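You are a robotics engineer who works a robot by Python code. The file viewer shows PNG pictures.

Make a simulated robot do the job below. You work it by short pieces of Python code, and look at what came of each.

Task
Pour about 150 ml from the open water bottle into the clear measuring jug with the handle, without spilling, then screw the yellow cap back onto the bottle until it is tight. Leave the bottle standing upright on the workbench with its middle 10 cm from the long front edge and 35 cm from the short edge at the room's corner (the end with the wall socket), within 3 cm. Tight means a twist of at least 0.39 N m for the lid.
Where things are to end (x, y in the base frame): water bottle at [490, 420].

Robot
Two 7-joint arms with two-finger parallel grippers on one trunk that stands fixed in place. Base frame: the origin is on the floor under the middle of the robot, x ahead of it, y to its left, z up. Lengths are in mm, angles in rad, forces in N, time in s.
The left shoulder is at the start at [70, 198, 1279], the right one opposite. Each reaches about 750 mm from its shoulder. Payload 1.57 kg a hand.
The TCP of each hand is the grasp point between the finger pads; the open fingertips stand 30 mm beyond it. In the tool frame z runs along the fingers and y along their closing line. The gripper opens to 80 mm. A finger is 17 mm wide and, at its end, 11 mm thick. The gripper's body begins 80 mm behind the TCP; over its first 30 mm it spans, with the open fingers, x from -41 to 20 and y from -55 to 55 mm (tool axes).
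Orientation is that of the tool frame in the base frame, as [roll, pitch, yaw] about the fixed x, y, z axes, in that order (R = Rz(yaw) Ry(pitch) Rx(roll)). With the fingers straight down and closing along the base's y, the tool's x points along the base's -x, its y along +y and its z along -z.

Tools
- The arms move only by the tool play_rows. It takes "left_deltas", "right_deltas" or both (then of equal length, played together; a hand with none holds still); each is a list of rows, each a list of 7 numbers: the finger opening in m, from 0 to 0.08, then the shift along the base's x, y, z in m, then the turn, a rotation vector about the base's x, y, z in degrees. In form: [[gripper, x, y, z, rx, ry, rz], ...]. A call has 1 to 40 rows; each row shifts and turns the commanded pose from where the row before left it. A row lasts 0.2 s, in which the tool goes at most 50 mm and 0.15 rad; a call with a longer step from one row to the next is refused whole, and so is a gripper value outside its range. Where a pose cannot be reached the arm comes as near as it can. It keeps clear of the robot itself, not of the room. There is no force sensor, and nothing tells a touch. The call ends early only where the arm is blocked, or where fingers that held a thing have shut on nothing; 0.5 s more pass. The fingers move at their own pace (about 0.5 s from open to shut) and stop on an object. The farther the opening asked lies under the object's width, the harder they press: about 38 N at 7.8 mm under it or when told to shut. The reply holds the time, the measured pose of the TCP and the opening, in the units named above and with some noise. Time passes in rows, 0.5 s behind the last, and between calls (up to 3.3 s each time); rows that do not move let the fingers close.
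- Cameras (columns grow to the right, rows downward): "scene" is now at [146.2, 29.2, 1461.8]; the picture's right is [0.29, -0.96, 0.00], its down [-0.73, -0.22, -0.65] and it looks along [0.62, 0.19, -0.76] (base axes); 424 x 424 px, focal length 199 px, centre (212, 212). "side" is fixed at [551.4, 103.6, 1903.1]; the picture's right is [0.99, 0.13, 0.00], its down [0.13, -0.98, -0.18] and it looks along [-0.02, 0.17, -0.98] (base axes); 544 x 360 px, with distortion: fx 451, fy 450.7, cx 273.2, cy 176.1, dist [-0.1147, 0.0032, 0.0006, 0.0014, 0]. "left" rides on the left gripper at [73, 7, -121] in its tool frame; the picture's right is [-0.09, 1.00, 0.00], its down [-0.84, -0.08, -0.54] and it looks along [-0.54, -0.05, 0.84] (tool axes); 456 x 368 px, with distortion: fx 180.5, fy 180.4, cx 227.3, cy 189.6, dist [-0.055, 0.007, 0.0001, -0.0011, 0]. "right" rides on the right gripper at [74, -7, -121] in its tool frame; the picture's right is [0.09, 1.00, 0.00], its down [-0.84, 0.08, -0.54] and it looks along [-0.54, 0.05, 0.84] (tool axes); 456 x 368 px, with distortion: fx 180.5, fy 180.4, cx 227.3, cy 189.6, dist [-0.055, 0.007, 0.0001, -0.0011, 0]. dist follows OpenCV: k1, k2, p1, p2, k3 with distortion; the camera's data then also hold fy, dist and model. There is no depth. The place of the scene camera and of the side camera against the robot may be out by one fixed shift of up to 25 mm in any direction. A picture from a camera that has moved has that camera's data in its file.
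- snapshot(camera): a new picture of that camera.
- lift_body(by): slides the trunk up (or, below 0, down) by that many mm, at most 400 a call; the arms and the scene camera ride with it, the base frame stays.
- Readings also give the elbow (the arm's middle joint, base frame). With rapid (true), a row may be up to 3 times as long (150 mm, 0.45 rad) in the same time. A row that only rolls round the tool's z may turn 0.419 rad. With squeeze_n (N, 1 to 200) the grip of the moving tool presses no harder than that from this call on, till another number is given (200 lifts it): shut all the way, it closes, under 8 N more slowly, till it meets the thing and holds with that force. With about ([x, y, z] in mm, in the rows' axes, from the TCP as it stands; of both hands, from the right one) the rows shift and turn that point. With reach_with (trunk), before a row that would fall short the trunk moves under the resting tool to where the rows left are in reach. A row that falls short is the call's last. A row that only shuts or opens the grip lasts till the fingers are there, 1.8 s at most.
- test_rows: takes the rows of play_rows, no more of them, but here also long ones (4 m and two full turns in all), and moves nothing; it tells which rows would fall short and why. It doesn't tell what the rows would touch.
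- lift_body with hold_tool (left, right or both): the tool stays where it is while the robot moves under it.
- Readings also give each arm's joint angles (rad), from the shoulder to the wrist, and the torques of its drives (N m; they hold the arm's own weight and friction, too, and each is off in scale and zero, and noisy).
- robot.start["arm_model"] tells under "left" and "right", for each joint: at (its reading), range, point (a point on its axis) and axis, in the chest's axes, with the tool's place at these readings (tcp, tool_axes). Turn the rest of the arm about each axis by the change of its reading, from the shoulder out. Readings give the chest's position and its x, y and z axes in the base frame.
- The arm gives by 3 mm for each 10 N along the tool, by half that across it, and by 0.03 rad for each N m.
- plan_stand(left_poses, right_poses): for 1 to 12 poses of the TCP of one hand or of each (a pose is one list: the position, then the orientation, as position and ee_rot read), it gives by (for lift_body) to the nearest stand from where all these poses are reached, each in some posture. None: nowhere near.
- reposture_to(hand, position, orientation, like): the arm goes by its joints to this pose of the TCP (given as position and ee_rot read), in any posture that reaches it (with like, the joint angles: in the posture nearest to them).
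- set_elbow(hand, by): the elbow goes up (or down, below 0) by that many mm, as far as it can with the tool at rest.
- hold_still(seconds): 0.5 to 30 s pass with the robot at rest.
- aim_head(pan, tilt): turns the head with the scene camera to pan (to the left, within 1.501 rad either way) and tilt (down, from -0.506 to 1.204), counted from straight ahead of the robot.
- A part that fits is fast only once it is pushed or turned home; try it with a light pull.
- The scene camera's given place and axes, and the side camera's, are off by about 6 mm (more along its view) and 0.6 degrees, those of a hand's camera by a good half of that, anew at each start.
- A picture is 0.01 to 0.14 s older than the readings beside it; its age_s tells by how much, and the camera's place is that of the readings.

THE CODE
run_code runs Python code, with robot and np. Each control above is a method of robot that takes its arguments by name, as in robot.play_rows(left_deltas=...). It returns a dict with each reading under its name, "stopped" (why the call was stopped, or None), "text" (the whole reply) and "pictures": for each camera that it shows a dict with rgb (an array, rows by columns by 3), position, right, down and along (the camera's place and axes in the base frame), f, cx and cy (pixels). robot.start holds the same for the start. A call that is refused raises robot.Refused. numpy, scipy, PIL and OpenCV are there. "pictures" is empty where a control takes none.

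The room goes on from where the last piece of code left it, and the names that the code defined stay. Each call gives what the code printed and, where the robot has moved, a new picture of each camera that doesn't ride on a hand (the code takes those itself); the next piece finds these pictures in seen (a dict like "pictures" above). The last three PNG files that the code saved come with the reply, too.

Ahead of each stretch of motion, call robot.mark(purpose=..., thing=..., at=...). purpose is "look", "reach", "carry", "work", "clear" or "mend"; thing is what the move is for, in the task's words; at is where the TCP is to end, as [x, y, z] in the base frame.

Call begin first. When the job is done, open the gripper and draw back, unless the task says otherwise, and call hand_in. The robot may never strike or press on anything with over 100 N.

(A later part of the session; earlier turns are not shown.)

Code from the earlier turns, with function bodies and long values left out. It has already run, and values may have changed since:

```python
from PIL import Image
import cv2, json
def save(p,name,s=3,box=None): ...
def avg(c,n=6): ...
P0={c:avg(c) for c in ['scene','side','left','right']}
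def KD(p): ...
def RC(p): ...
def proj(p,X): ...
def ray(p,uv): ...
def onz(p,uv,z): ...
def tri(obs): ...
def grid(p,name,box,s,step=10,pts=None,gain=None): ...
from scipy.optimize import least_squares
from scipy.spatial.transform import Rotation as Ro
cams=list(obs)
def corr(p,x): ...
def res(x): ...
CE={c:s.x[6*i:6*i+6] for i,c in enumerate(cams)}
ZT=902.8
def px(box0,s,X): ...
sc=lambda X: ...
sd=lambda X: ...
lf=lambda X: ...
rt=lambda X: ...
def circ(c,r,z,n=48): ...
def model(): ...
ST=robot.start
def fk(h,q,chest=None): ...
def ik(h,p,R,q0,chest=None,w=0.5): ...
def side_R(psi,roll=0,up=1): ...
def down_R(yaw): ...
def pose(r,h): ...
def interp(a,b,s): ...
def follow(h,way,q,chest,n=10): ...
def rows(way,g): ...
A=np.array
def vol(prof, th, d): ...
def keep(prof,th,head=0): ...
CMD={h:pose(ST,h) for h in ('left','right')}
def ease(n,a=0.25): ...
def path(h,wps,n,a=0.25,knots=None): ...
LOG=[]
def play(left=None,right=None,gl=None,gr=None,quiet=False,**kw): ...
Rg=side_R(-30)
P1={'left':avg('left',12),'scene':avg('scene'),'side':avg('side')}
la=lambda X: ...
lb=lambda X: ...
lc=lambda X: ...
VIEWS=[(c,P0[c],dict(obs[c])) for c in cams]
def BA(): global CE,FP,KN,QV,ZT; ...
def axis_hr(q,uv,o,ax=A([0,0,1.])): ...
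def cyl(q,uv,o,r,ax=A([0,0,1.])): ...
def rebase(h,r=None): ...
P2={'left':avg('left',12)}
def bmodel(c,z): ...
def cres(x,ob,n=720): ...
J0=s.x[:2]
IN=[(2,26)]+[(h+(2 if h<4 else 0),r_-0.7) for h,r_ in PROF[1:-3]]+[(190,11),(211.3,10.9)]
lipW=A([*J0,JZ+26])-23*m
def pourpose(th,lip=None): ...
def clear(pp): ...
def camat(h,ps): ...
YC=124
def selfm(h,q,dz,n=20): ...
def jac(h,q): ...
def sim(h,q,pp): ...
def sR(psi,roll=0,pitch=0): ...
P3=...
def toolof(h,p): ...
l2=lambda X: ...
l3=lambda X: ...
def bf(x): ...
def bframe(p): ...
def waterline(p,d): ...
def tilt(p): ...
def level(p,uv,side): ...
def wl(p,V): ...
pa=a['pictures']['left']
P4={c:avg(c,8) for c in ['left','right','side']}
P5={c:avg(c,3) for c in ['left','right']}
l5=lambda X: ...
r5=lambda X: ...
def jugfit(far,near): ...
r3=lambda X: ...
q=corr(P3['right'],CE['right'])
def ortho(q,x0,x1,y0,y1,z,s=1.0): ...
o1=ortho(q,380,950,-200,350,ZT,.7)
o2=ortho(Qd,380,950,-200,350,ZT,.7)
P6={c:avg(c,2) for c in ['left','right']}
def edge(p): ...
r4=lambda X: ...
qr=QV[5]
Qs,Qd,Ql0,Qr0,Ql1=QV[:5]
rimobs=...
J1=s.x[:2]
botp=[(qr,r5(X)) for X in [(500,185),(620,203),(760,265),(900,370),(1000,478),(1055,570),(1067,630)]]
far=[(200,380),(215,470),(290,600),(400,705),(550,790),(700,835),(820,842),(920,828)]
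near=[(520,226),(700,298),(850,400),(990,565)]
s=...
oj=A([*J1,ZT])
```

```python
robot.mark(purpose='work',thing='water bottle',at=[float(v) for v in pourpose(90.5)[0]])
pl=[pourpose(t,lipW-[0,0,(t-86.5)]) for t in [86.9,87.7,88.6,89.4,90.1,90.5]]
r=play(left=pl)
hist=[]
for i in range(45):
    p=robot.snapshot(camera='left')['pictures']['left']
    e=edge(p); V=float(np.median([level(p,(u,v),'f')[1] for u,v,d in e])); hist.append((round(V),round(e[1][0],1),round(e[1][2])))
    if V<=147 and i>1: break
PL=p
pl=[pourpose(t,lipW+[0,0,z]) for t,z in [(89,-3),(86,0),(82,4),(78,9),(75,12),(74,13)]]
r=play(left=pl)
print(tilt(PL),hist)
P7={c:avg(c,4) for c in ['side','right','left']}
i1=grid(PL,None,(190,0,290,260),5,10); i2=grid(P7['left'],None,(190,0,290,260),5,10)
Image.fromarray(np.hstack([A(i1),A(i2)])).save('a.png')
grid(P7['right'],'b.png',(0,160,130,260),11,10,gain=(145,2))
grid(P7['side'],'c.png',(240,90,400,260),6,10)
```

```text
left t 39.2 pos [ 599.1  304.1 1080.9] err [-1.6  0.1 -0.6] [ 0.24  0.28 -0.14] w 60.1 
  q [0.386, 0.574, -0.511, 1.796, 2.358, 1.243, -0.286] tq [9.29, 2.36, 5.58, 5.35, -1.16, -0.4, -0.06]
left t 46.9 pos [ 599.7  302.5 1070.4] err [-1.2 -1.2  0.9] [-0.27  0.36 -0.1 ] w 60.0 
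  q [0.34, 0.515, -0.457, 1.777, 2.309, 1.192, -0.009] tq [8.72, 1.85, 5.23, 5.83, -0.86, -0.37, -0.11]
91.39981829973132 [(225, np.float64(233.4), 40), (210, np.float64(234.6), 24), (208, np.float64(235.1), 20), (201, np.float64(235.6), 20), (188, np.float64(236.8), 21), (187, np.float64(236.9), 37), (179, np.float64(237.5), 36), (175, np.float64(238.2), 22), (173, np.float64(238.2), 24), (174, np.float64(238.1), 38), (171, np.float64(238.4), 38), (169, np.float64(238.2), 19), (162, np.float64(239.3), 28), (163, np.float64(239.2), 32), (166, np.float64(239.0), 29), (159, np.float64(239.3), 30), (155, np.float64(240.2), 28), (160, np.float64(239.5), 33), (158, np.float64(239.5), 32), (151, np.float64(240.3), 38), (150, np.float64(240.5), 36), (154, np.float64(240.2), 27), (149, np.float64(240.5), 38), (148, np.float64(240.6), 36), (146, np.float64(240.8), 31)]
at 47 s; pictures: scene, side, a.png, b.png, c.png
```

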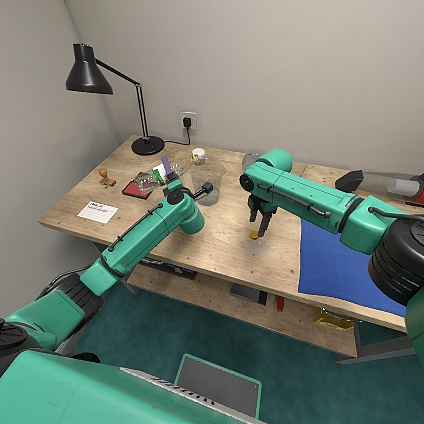

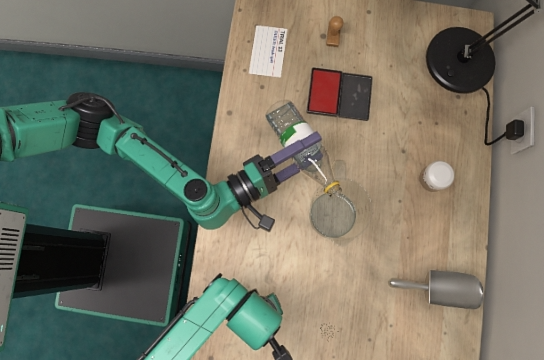

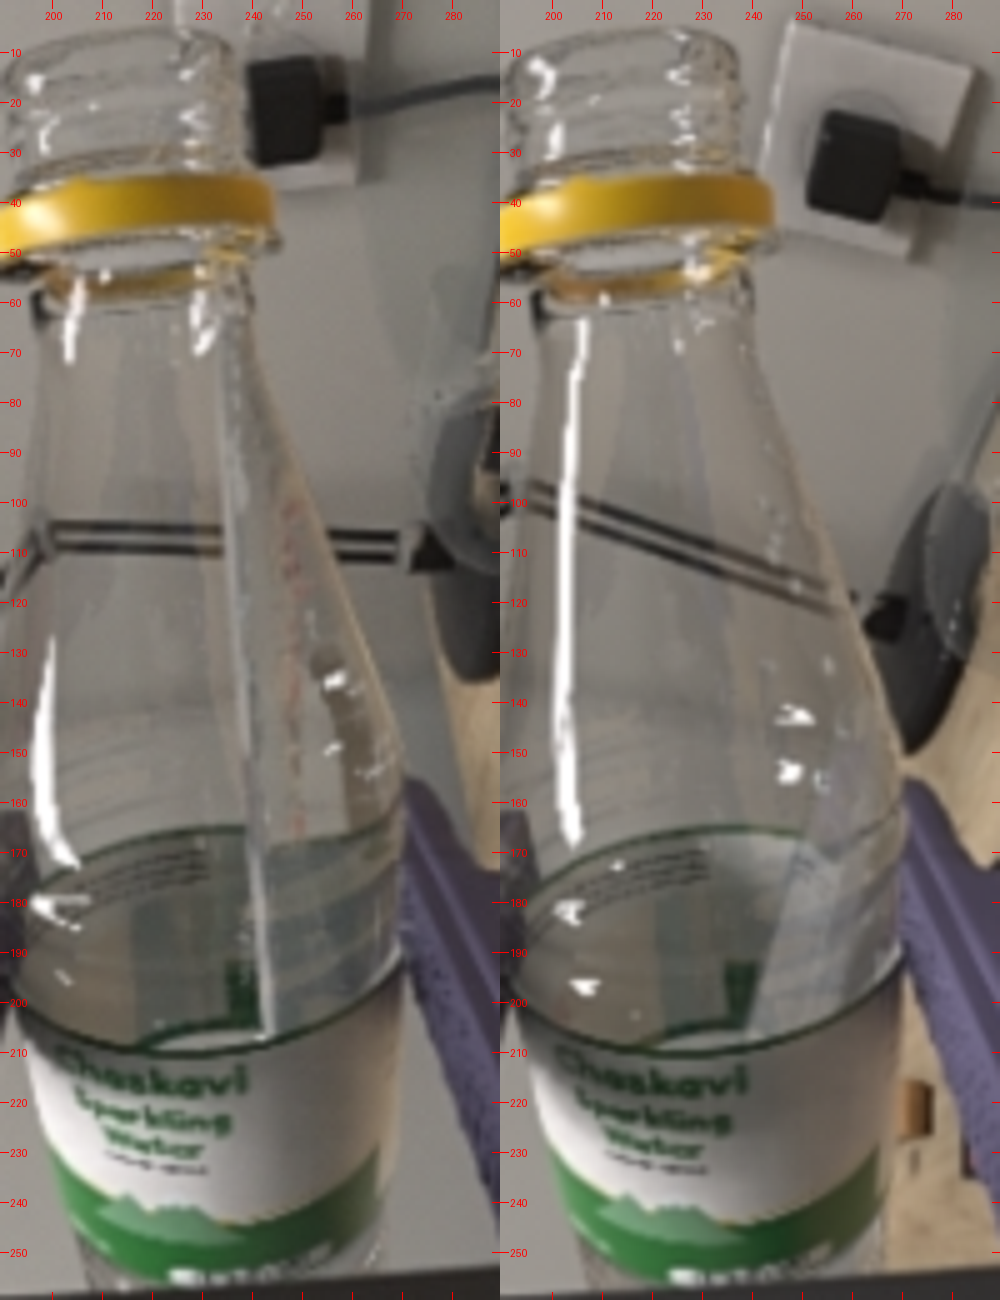

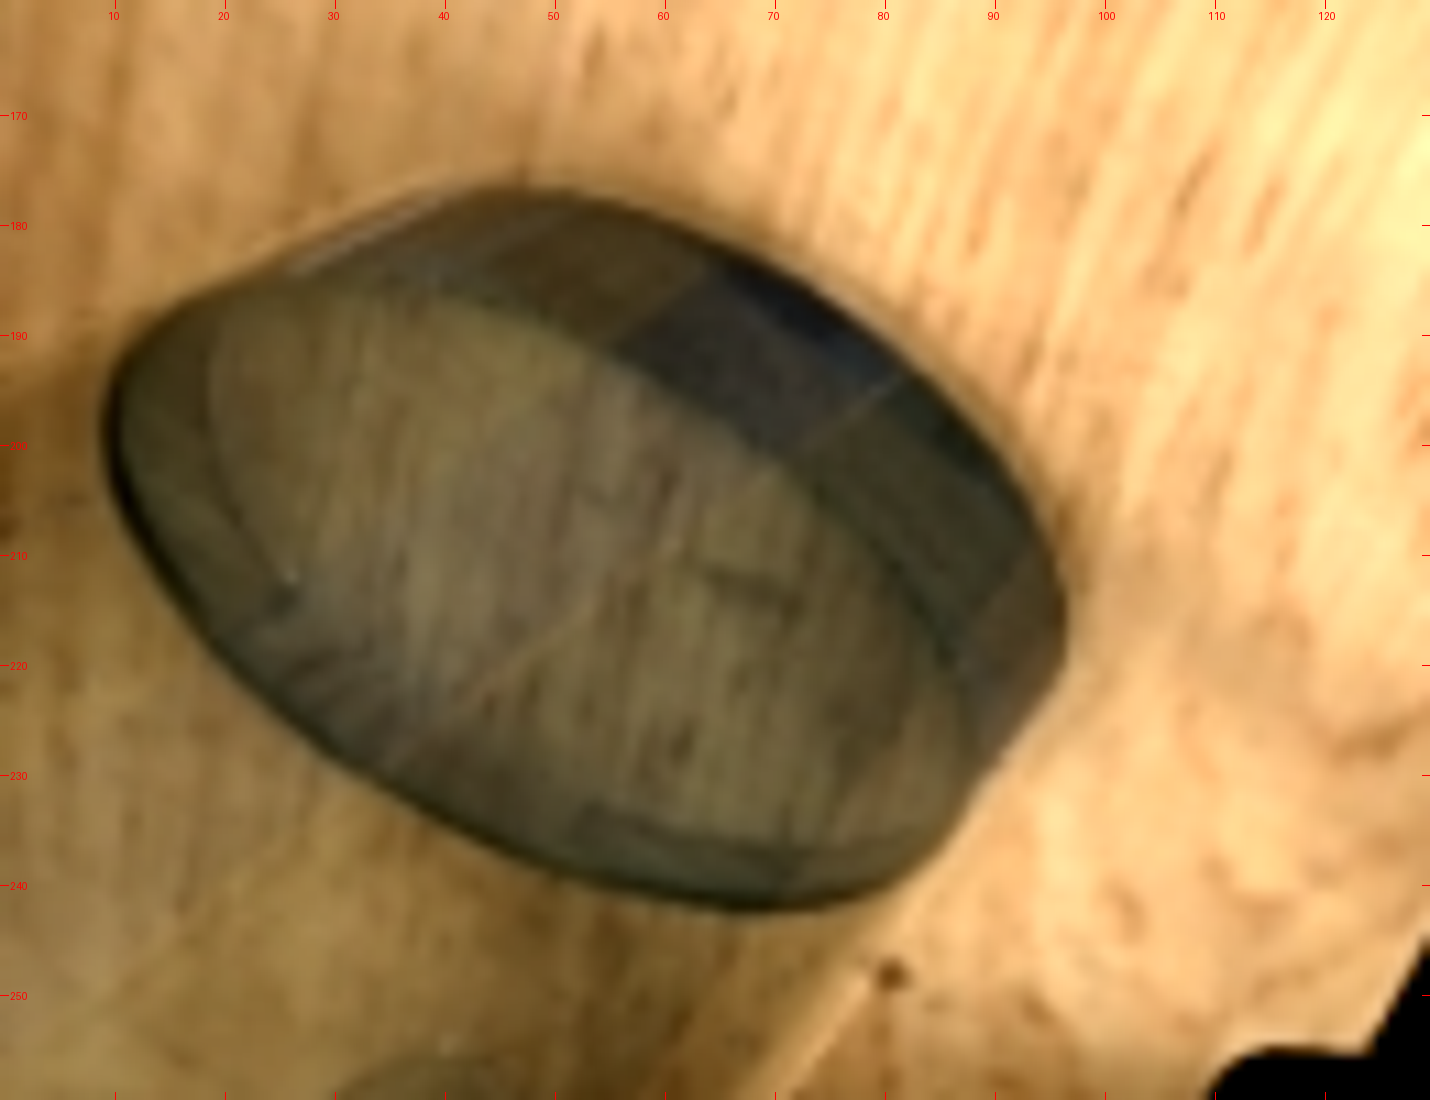

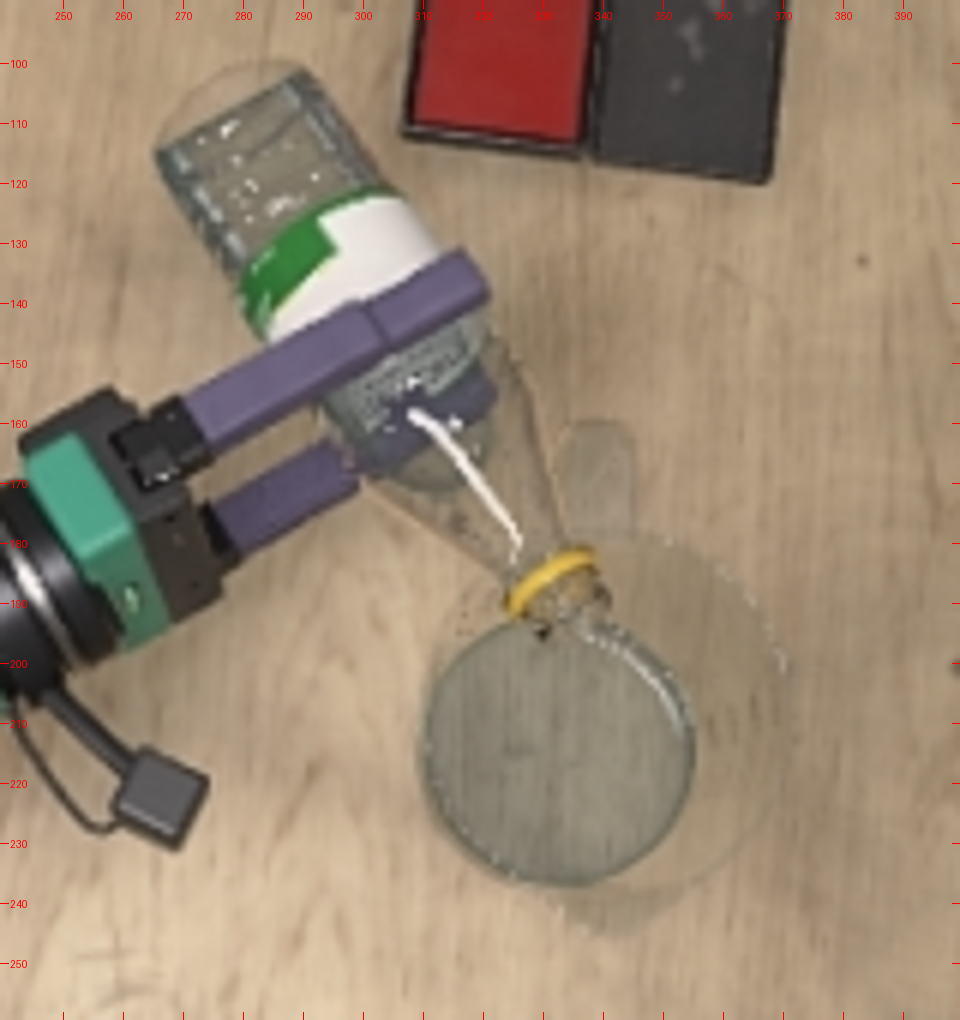

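```python
far=[(102,420),(120,520),(220,660),(350,768),(520,863),(700,908),(800,908),(900,882)];near=[(450,305),(610,358),(780,462),(900,580),(960,670)]
jugfit(far,near)
s=least_squares(lambda x:cres([*J1,ZT+x[0],x[1]],[(qr,r5(X)) for X in far+near]),[20,47],diff_step=1e-3); print(s.x,'ml by scale',np.interp(s.x[0],[20.9,37.8],[125,250]))
l7=lambda X:px((190,0),5,(X[0]-500,X[1]))
for X,sd_ in [((748,1030),'f'),((775,915),'f'),((822,1015),'n'),((848,930),'n')]: print(level(P7['left'],l7(X),sd_))
q=corr(P3['right'],CE['right']); t,R=toolof('right',P3['right']); print(t,pose(LOG[-1],'right')[0],pose(LOG[2],'right')[0])
tips=A([t+R@A([x,y,z]) for x in (-8.5,8.5) for y in (-25,25) for z in (30,20,10,0)])
C0=FP['cap'][:2]
grid(P3['right'],'a.png',(180,125,280,200),14,10,proj(q,np.vstack([tips,circ(C0,15.2,ZT),circ(C0,15.2,912)])))
```

```text
[680.399 209.546  47.833  21.773] [ 0.7  0.7  0.  -0.8 -0.6  0.2  0.4  0.2  0.1 -0.3 -0.4  0.1 -0.1 -0.2
  0.1 -0.9 -0.4 -0.1  0.1  0.7] ml 161.8978771567455
[26.156 48.857] ml by scale 163.8750355870348
(np.float64(10.7), 136)
(np.float64(12.3), 149)
(np.float64(15.4), 173)
(np.float64(14.9), 169)
[549.992   0.665 978.592] [548.2   0.3 977.3] [548.2   0.5 977.5]
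at 47 s; pictures: a.png
```

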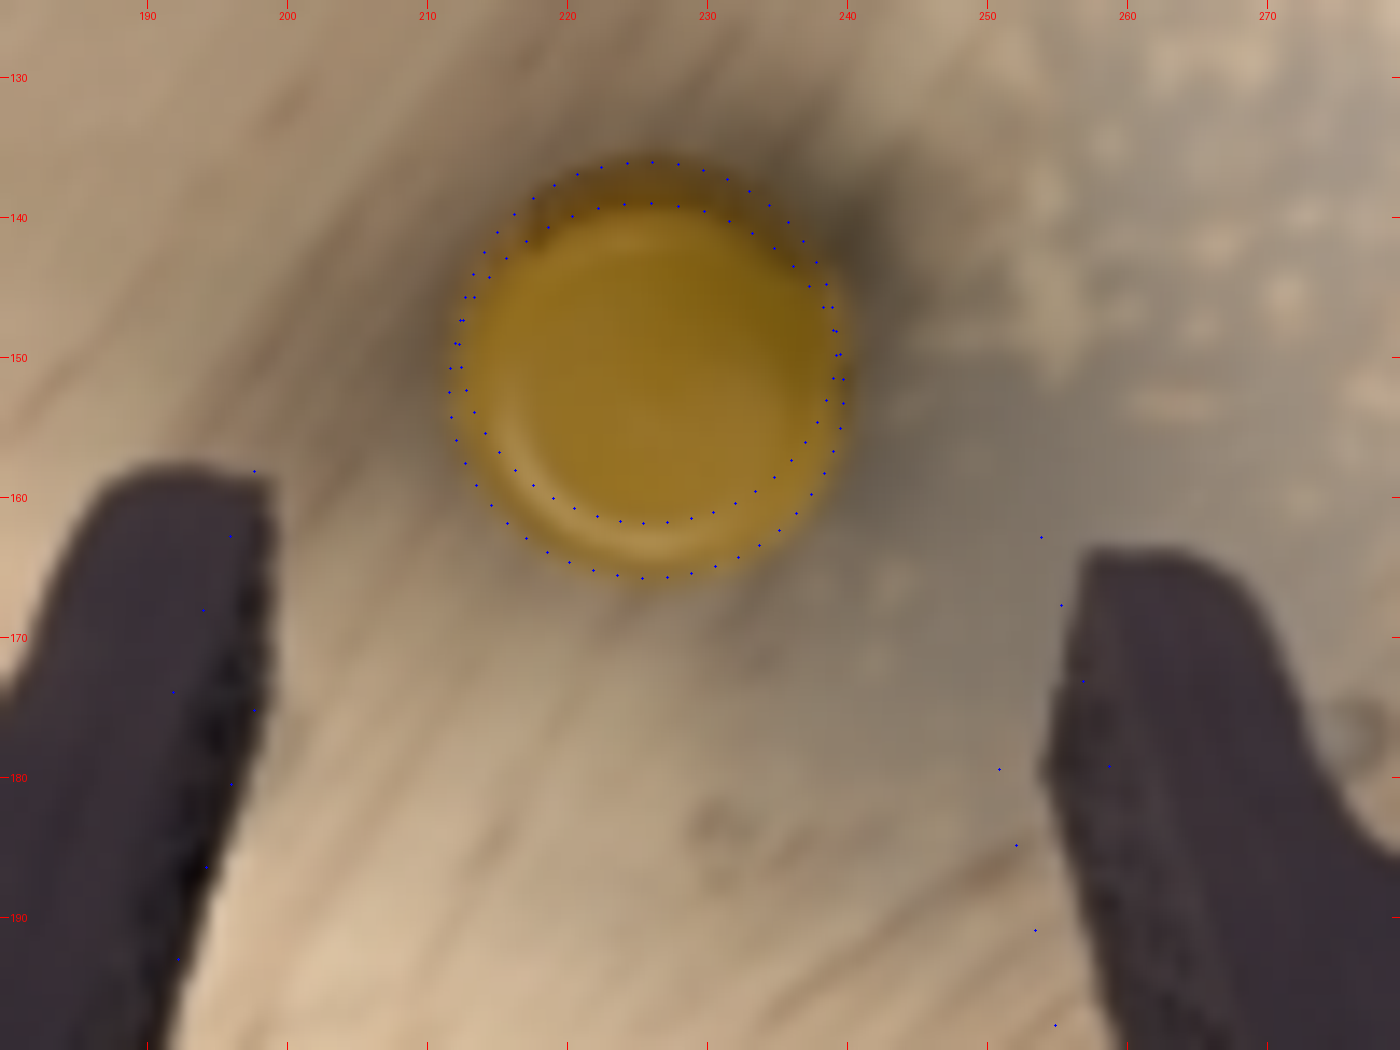

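```python
for h,p,r_ in [('left',P0['left'],ST),('left',P1['left'],LOG[0]),('left',P2['left'],LOG[1]),('left',P3['left'],LOG[2]),('left',P5['left'],LOG[3]),('left',P7['left'],LOG[-1]),('right',P0['right'],ST),('right',P3['right'],LOG[2]),('right',P7['right'],LOG[-1])]:
    t,R=pose(r_,h); d=R.T@(p['position']-t); nom=A([73,7,-121.]) if h=='left' else A([74,-7,-121.])
    print(h,d.round(1),'base diff',(R@(d-nom)).round(1),(R.T@p['along']).round(3),(R.T@p['right']).round(3))
```

```text
left [  72.4    5.2 -122. ] base diff [ 0.6 -1.7  1. ] [-0.538 -0.05   0.841] [-0.093  0.996 -0.   ]
left [  73.3    5.  -120.3] base diff [1.6 1.4 0.3] [-0.539 -0.051  0.841] [-0.093  0.996  0.001]
left [  72.8    5.2 -120.4] base diff [ 1.4  1.3 -0.2] [-0.54  -0.048  0.84 ] [-0.092  0.996 -0.002]
left [  73.8    7.  -121.2] base diff [ 0.3 -0.8  0.2] [-0.539 -0.051  0.841] [-0.092  0.996  0.001]
left [  73.3    7.  -120.9] base diff [ 0.3 -0.2  0. ] [-0.538 -0.049  0.841] [-0.091  0.996 -0.   ]
left [  72.6    7.5 -120.7] base diff [ 0.1  0.4 -0.6] [-0.537 -0.05   0.842] [-0.095  0.996 -0.002]
right [  73.3   -4.  -120.2] base diff [ 0.7  3.  -0.8] [-0.54   0.049  0.84 ] [0.091 0.996 0.   ]
right [  74.1   -5.9 -121.3] base diff [-0.8 -0.7  0.3] [-0.539  0.052  0.841] [ 0.093  0.996 -0.002]
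right [  74.2   -5.7 -121.3] base diff [-1.  -0.9  0.3] [-0.54   0.051  0.84 ] [ 0.092  0.996 -0.001]
at 47 s; pictures: none, as the robot has not moved
```

```python
RCT={h:np.mean([RC(p)@pose(r_,h)[1] for p,r_ in L],0) for h,L in {'left':[(P0['left'],ST),(P1['left'],LOG[0]),(P3['left'],LOG[2]),(P5['left'],LOG[3])],'right':[(P0['right'],ST),(P3['right'],LOG[2]),(P7['right'],LOG[-1])]}.items()}
NOM={'left':A([73,7,-121.]),'right':A([74,-7,-121.])}
def tool2(h,p):
    R=Ro.from_matrix(RC(p).T@RCT[h]).as_matrix(); return p['position']-R@NOM[h],R
t,R=tool2('right',P7['right']); q=corr(P7['right'],CE['right']); print(t)
f14=lambda X:px((180,125),14,X)
pts=A([R.T@(onz(q,f14(X),t[2]-30)-t) for X in [(272,480),(275,705),(1083,550),(1040,770)]]); print(pts,pts.mean(0))
capw=onz(q,f14((650,392)),912.3); print(capw,R.T@(capw-t))
S=A([470,115.]); PS=-15
RS=Ro.from_euler('z',PS+30,degrees=True).as_matrix()@Rg
rebase('left'); rebase('right')
keepc=dict(CMD)
gc=(A([*C0,933.5]),down_R(YC)); CMD['right']=gc
YS=238
pL=path('left',[(A([560,308,1066.]),sR(26,25)),(A([510,235,1050.]),sR(6,0)),(A([S[0]+3,S[1]+8,1035.]),RS),(A([*S,1012.6]),RS)],32,0.2,knots=[0,0.36,0.6,0.87,1])
pR=path('right',[(A([548,-5,1000.]),down_R(YC+15)),(A([515,5,1170.]),down_R(YC+65)),(A([*S,1178.]),down_R(YS))],32,0.25,knots=[0,0.2,0.6,1])
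print(np.min(clear(pL)[:-6],0))
print(sim('left',LOG[-1]['left_joint angles'],pL)[0][-1]); qs=sim('right',LOG[-1]['right_joint angles'],[gc]+pR+[(A([*S,1135.]),down_R(YS-a)) for a in range(0,340,20)])[0]; print(qs[-18::4].round(2),qs[-1])
print([(round(np.linalg.norm((a[0]+100*a[1][:,0]-b[0])[:2])),round(b[0][2]-30-(a[0]+100*a[1][:,0])[2])) for a,b in zip(pL,pR)])
CMD.update(keepc)
print(robot.test_rows(left_deltas=rows([CMD['left']]*2+pL+pL[-1:]*4,0.),right_deltas=rows([CMD['right'],gc]+pR+[(A([*S,1135.]),down_R(YS-a)) for a in (0,110,220,320)],0.05))['text'])
```

```text
[547.217  -0.587 977.629]
[[  8.411 -26.833  29.986]
 [ -7.712 -26.538  29.992]
 [  8.258  25.165  30.007]
 [ -8.036  25.084  30.013]] [ 0.23  -0.781 30.   ]
[551.058  -1.541 912.3  ] [ 2.963 -2.676 65.327]
[20 19 23]
[-0.369  0.537 -0.266  2.202  2.301  0.263  1.206]
[[ 1.8  -0.18 -1.46  1.06  1.74 -1.74 -2.89]
 [ 1.75 -0.15 -1.56  1.14  1.74 -1.63 -1.82]
 [ 1.79 -0.15 -1.62  1.13  1.81 -1.59 -0.43]
 [ 1.86 -0.16 -1.7   1.12  1.9  -1.54  0.95]
 [ 1.95 -0.19 -1.81  1.11  2.04 -1.47  2.31]] [ 1.97  -0.198 -1.849  1.105  2.085 -1.452  2.646]
[(252, -194), (252, -194), (253, -193), (254, -191), (256, -188), (258, -184), (260, -178), (262, -171), (265, -161), (268, -147), (271, -131), (275, -114), (277, -94), (273, -74), (266, -55), (257, -38), (246, -23), (236, -14), (226, -9), (206, -6), (182, -3), (155, 0), (128, 3), (101, 5), (76, 8), (56, 12), (40, 16), (26, 22), (14, 27), (6, 32), (2, 34), (0, 35)]
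every row is in reach
at 47 s; pictures: scene, side
```

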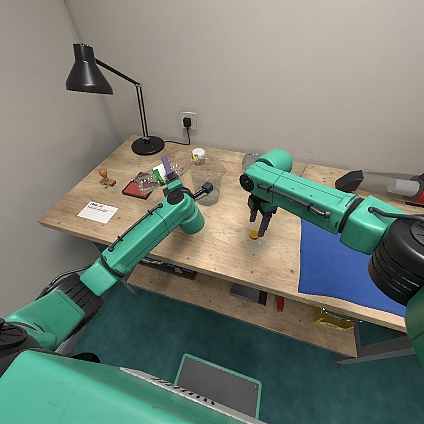

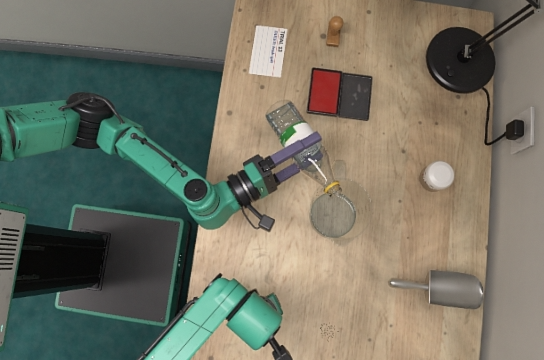

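```python
d=R@A([2.7,-1.9,0]); gc=(CMD['right'][0]+A([d[0],d[1],-44.6]),down_R(YC))
robot.mark(purpose='reach',thing='yellow cap',at=[float(v) for v in gc[0]])
pp=path('right',[gc],6,0.4)
r=play(right=pp+pp[-1:],gr=[0.05]*6+[0.0],squeeze_n=36)
print(r['left_width'])
P8={c:avg(c,6) for c in ['right','scene']}
t,R=tool2('right',P8['right']); q=corr(P8['right'],CE['right']); print(t)
grid(P8['right'],'a.png',(180,130,280,210),12,10,proj(q,np.vstack([circ(t[:2],15.2,ZT),circ(t[:2],15.2,912.3)])))
grid(P8['scene'],'b.png',(225,195,290,255),14,10)
```

```text
right t 49.7 pos [551.7  -1.1 935.1] err [ 0.4 -0.2  2.4] [-0.01 -0.19  0.02] w 30.2 
  q [1.386, -0.012, -1.799, 0.89, 1.562, -1.276, -1.241] tq [14.62, -0.69, 4.77, -0.86, -0.74, -0.16, 0.07]
60.0
[549.318   0.495 933.673]
at 50 s; pictures: scene, side, a.png, b.png
```

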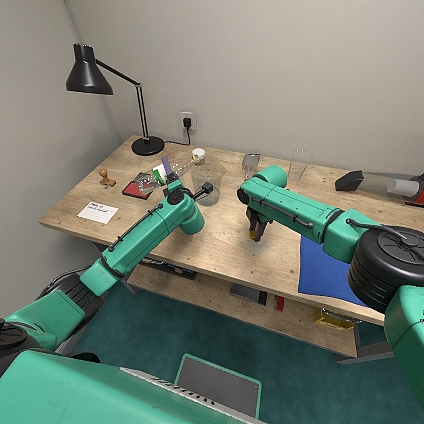

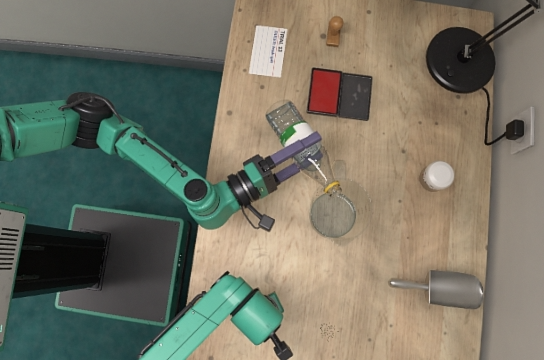

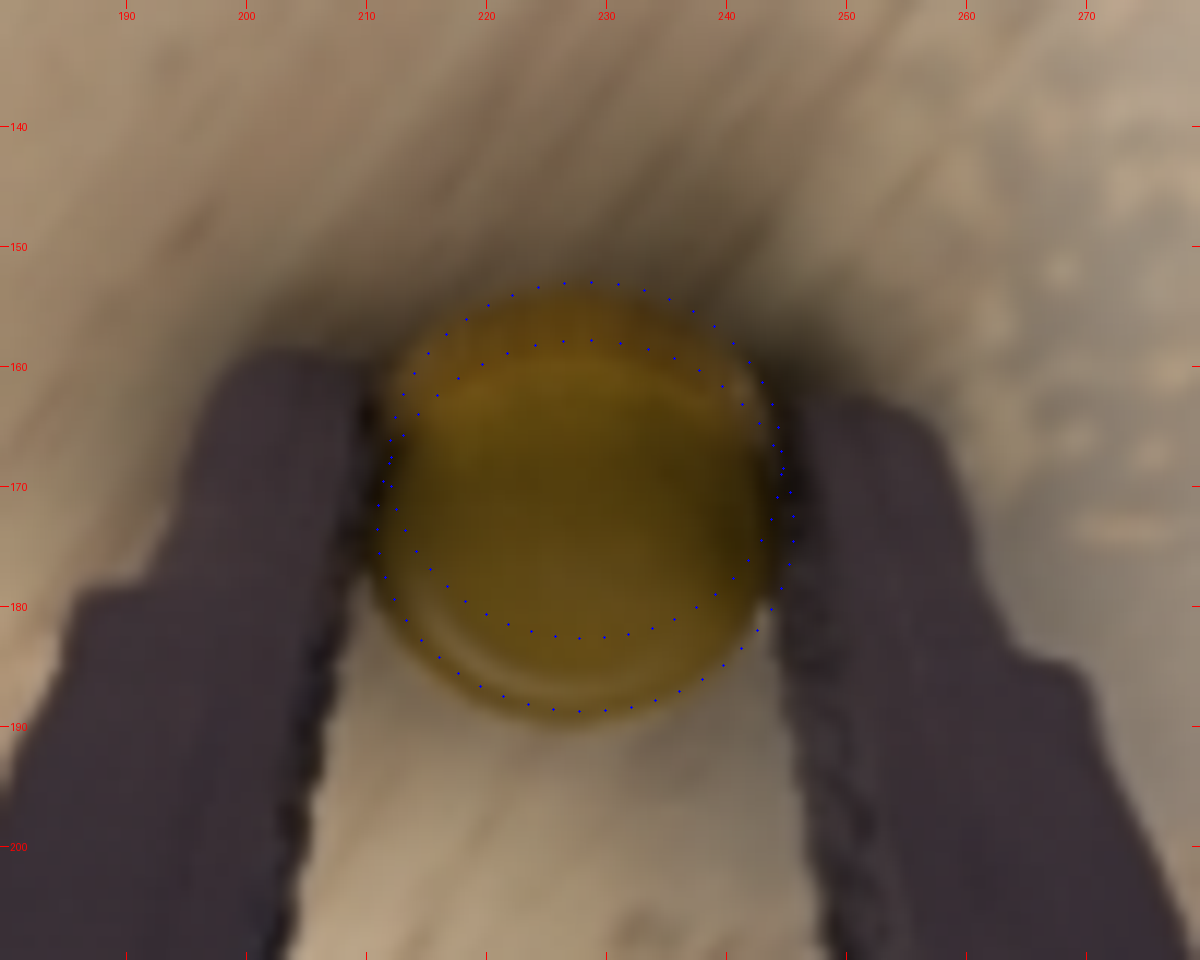

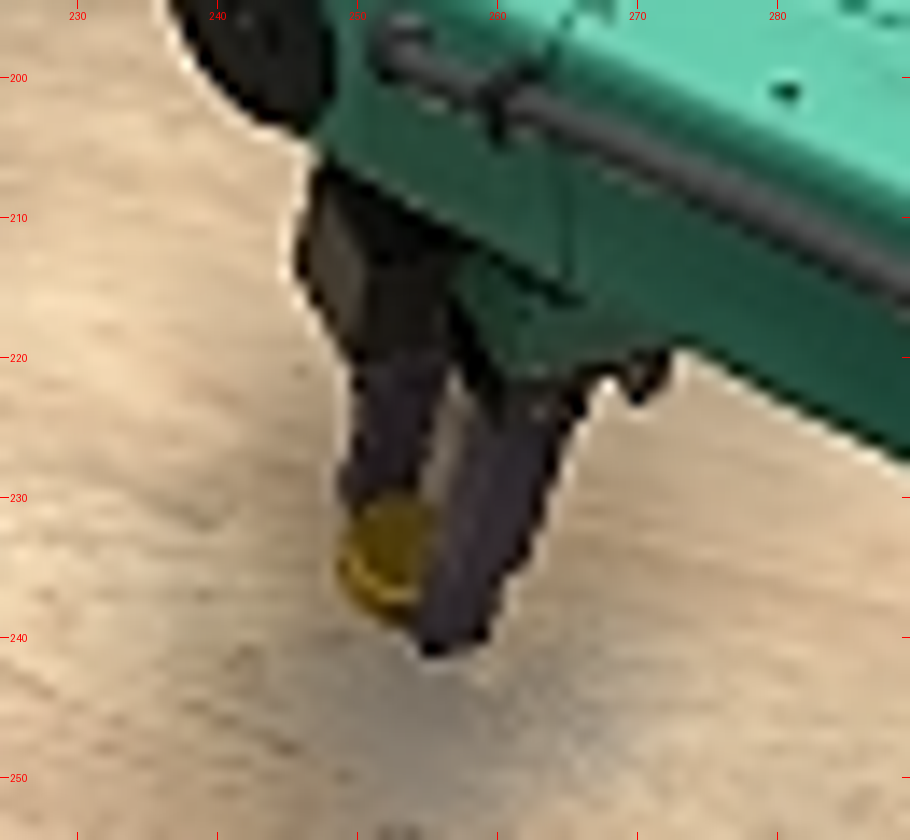

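```python
pL=path('left',[(A([560,308,1066.]),sR(26,25)),(A([510,235,1048.]),sR(6,0)),(A([S[0]+2,S[1]+6,1032.]),RS),(A([*S,1012.8]),RS)],30,0.22,knots=[0,0.36,0.6,0.87,1])
pR=path('right',[(A([548,-5,1000.]),down_R(YC+12)),(A([515,5,1185.]),down_R(YC+65)),(A([*S,1174.]),down_R(YS))],30,0.25,knots=[0,0.18,0.58,1])
print(np.min(clear(pL)[:-6],0),[(round(np.linalg.norm((a[0]+100*a[1][:,0]-b[0])[:2])),round(b[0][2]-33-(a[0]+100*a[1][:,0])[2])) for a,b in zip(pL,pR)][15:])
t=robot.test_rows(left_deltas=rows([CMD['left']]+pL,0.),right_deltas=rows([CMD['right']]+pR,0.))['text'];print(t)
if 'every row' in t:
    robot.mark(purpose='carry',thing='water bottle and yellow cap',at=[float(v) for v in pL[-1][0]])
    r=play(left=pL,right=pR); print(r['text'])
    P9={c:avg(c,10) for c in cams}
    for h in ('left','right'): print(tool2(h,P9[h]))
    grid(P9['right'],'a.png',(180,110,280,210),12,10)
    grid(P9['left'],'b.png',(130,0,330,270),4,10)
    grid(P9['scene'],'c.png',(160,130,280,270),8,10)
```

```text
[20 19 21] [(245, -4), (234, 3), (219, 5), (196, 7), (168, 9), (137, 11), (107, 12), (80, 14), (58, 15), (41, 18), (27, 21), (15, 24), (7, 26), (2, 28), (0, 28)]
every row is in reach
left t 56.2 pos [ 471.   116.4 1011.8] err [ 1.   1.4 -1. ] [-0.13  0.09  0.18] w 60.0 
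  q [-0.363, 0.55, -0.278, 2.211, 2.286, 0.283, 1.225] tq [3.17, 1.59, 2.71, 6.03, 0.14, -0.33, -0.06]
right t 56.2 pos [ 466.5  113.3 1176.3] err [-3.5 -1.7  2.3] [-0.21  0.09 -0.07] w 30.2 
  q [1.806, -0.154, -1.471, 1.11, 1.752, -1.73, -2.864] tq [12.66, 2.28, 5.79, -1.02, -0.69, -0.02, 0.08]
t: 56.2
left_position: [471.0, 116.4, 1011.8]
left_ee_rot: [1.888, -1.568, 0.995]
left_width: 60.0
left_joint angles: [-0.363, 0.55, -0.278, 2.211, 2.286, 0.283, 1.225]
left_joint torques: [3.17, 1.59, 2.71, 6.03, 0.14, -0.33, -0.06]
left_elbow: [20.2, 319.6, 1065.5]
right_position: [466.5, 113.3, 1176.3]
right_ee_rot: [3.141, 0.004, 1.011]
right_width: 30.2
right_joint angles: [1.806, -0.154, -1.471, 1.11, 1.752, -1.73, -2.864]
right_joint torques: [12.66, 2.28, 5.79, -1.02, -0.69, -0.02, 0.08]
right_elbow: [307.0, -132.5, 1337.1]
left joints allow a turn about the tool's z of: [4.887, -2.443]
right joints allow a turn about the tool's z of: [6.109, 0.0]
trunk travel left (down, up): [-852.0, 88.0]
chest position: [2.8, 0.5, 1277.1]
chest axes: [[1.0, 0.0, -0.0021], [0.0, 1.0, -0.001], [0.0021, 0.001, 1.0]]
head pan, tilt: [0.291, 0.864]
(array([ 471.591,  117.155, 1012.638]), array([[ 0.002, -0.256,  0.967],
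       [ 0.   , -0.967, -0.256],
       [ 1.   ,  0.001, -0.002]]))
(array([ 465.843,  115.532, 1175.8  ]), array([[ 0.53 ,  0.848, -0.002],
       [ 0.848, -0.53 , -0.003],
       [-0.004, -0.   , -1.   ]]))
at 56 s; pictures: scene, side, a.png, b.png, c.png
```

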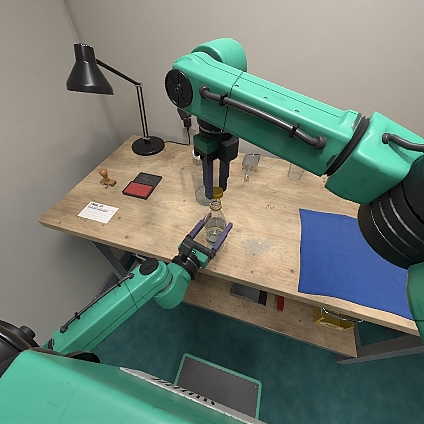

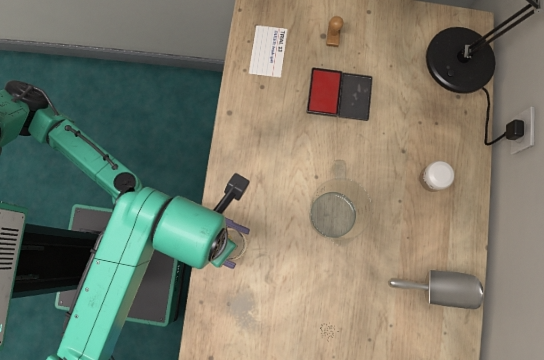

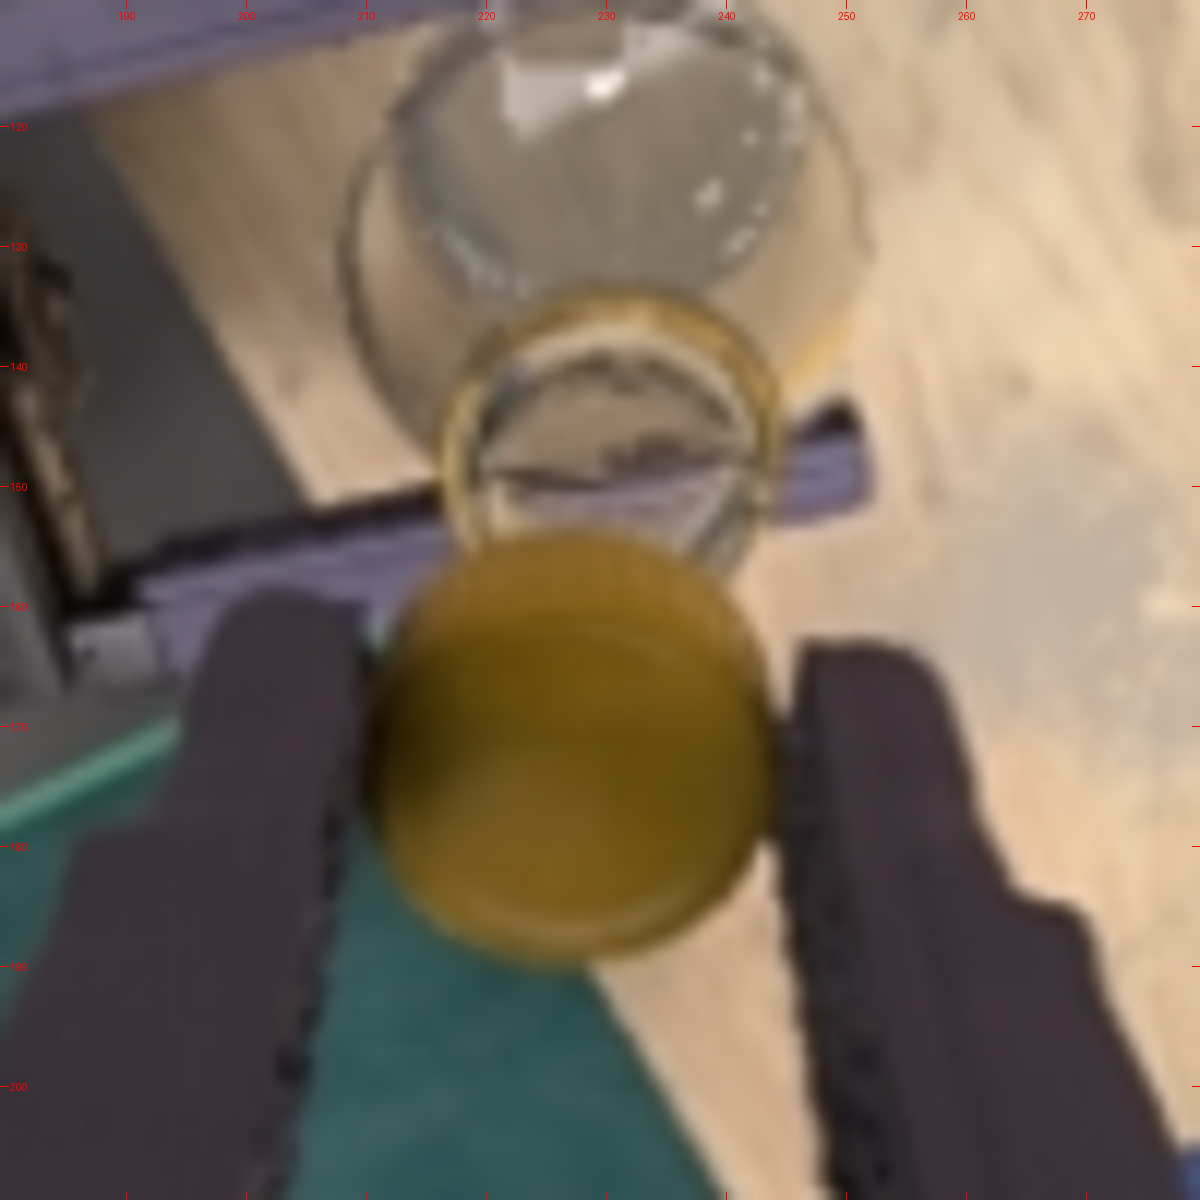

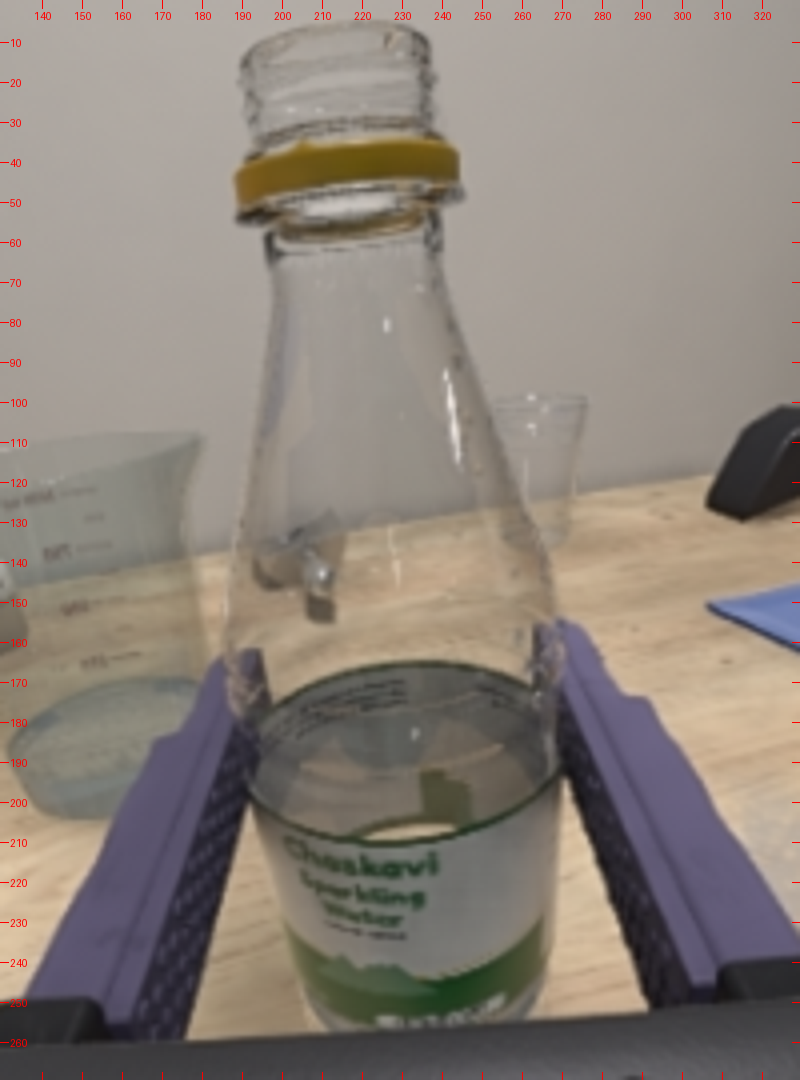

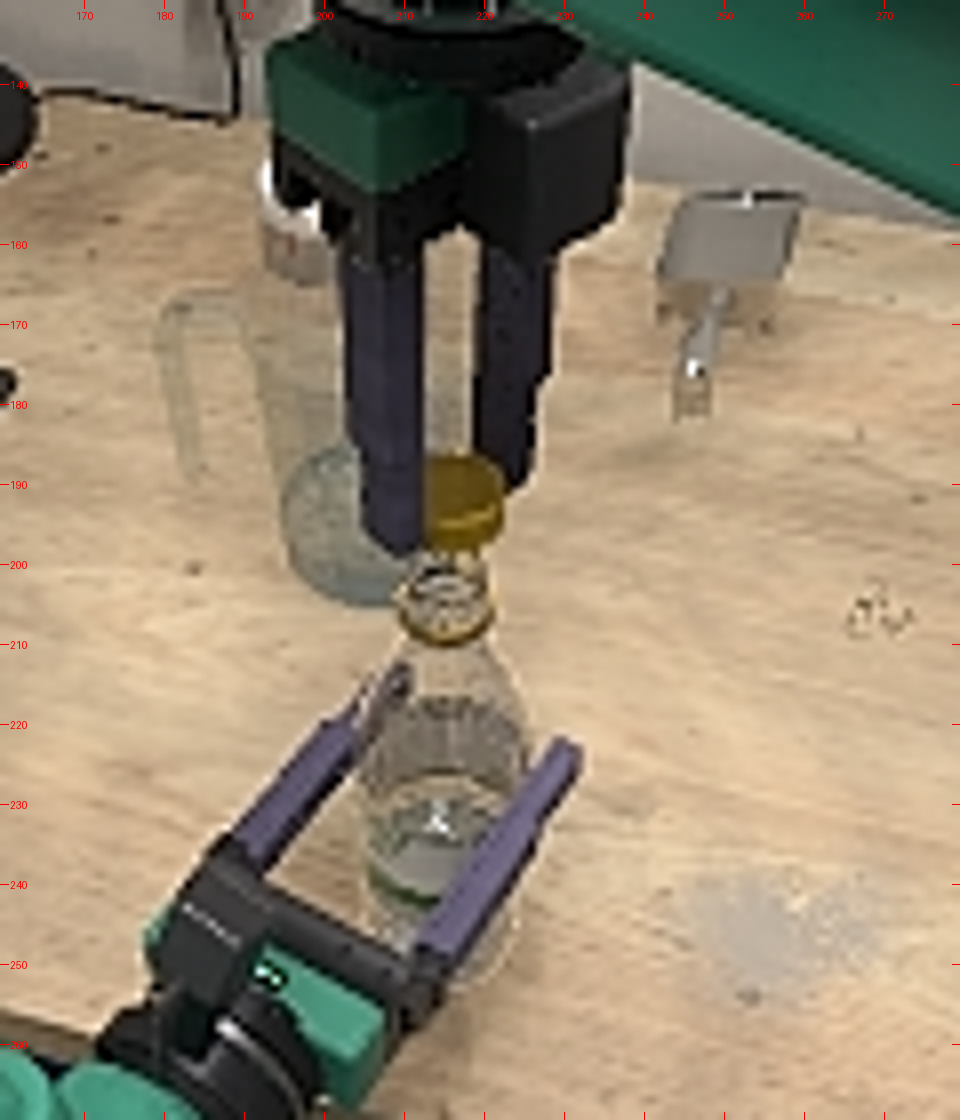

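```python
f12=lambda X:px((180,110),12,X)
def hull_res(q,rings,uvs):
    pr=proj(q,np.vstack(rings)).astype(np.float32); H=cv2.convexHull(pr*100)
    return A([cv2.pointPolygonTest(H,(float(u*100),float(v*100)),True)/100 for u,v in uvs])
def fitcyl(q,uvs,c0,z0,z1,r=None):
    f=lambda x:hull_res(q,[circ(c0+x[:2]-100,x[2] if r is None else r,z,120) for z in (z0,z1)],uvs)
    s=least_squares(f,[100,100,15.3],diff_step=2e-3); return c0+s.x[:2]-100,s.x[2],s.fun.round(1)
q=corr(P9['right'],CE['right']); t,R=tool2('right',P9['right'])
capb=t[2]-32.5
ringuv=[f12(X) for X in [(438,470),(783,430),(615,283),(500,327),(742,335),(768,520)]]
capuv=[f12(X) for X in [(570,526),(452,572),(702,570),(366,790),(781,760),(555,970),(420,908),(702,920),(757,650),(386,655)]]
print('ring',fitcyl(q,ringuv,t[:2],ZT+196.5,ZT+200.5)); print('cap',fitcyl(q,capuv,t[:2],capb,capb+10.5),t)
qs_=corr(P9['scene'],CE['scene']); s8=lambda X:px((160,130),8,X)
print('scene ring',fitcyl(qs_,[s8(X) for X in [(396,608),(496,606),(446,646),(412,634),(481,633)]],t[:2],ZT+196.5,ZT+200.5,15.4))
print('scene cap',fitcyl(qs_,[s8(X) for X in [(455,452),(506,497),(452,550),(490,466),(492,535)]],t[:2],capb,capb+10.5,15.4))
ql=corr(P9['left'],CE['left']); l4=lambda X:px((130,0),4,X)
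print('tri ring',tri([(ql,l4((347,177))),(q,f12((611,450))),(qs_,s8((446,605)))]))
grid(P9['left'],'a.png',(90,95,200,215),10,10,proj(ql,np.vstack([circ(J1,48.8,ZT+24.3)])),gain=(140,1.8))
grid(P9['right'],'b.png',(190,80,270,160),12,10,proj(q,np.vstack([circ(A([472.5,117]),30.7,ZT+50)])))
```

```text
ring (array([470.185, 118.348]), np.float64(15.915604336531871), array([-0.2, -0.1,  0.1,  0.2, -0.3,  0.3]))
cap (array([464.48 , 114.779]), np.float64(15.553502690813053), array([-0.5,  0.2, -0.3,  0.3,  0.2, -0.6, -0.2,  0.3,  0.3,  0.2])) [ 465.843  115.532 1175.8  ]
scene ring (array([470.737, 114.442]), np.float64(15.3), array([-0.1, -0.2, -0.1,  0.1,  0.1]))
scene cap (array([466.585, 112.577]), np.float64(15.3), array([ 0.1, -0.3,  0.1,  0.2,  0.2]))
tri ring (array([ 470.422,  116.152, 1099.125]), [array([-1.4,  2.1]), array([1.1, 2.1]), array([-0.7, -0. ])])
at 56 s; pictures: a.png, b.png
```

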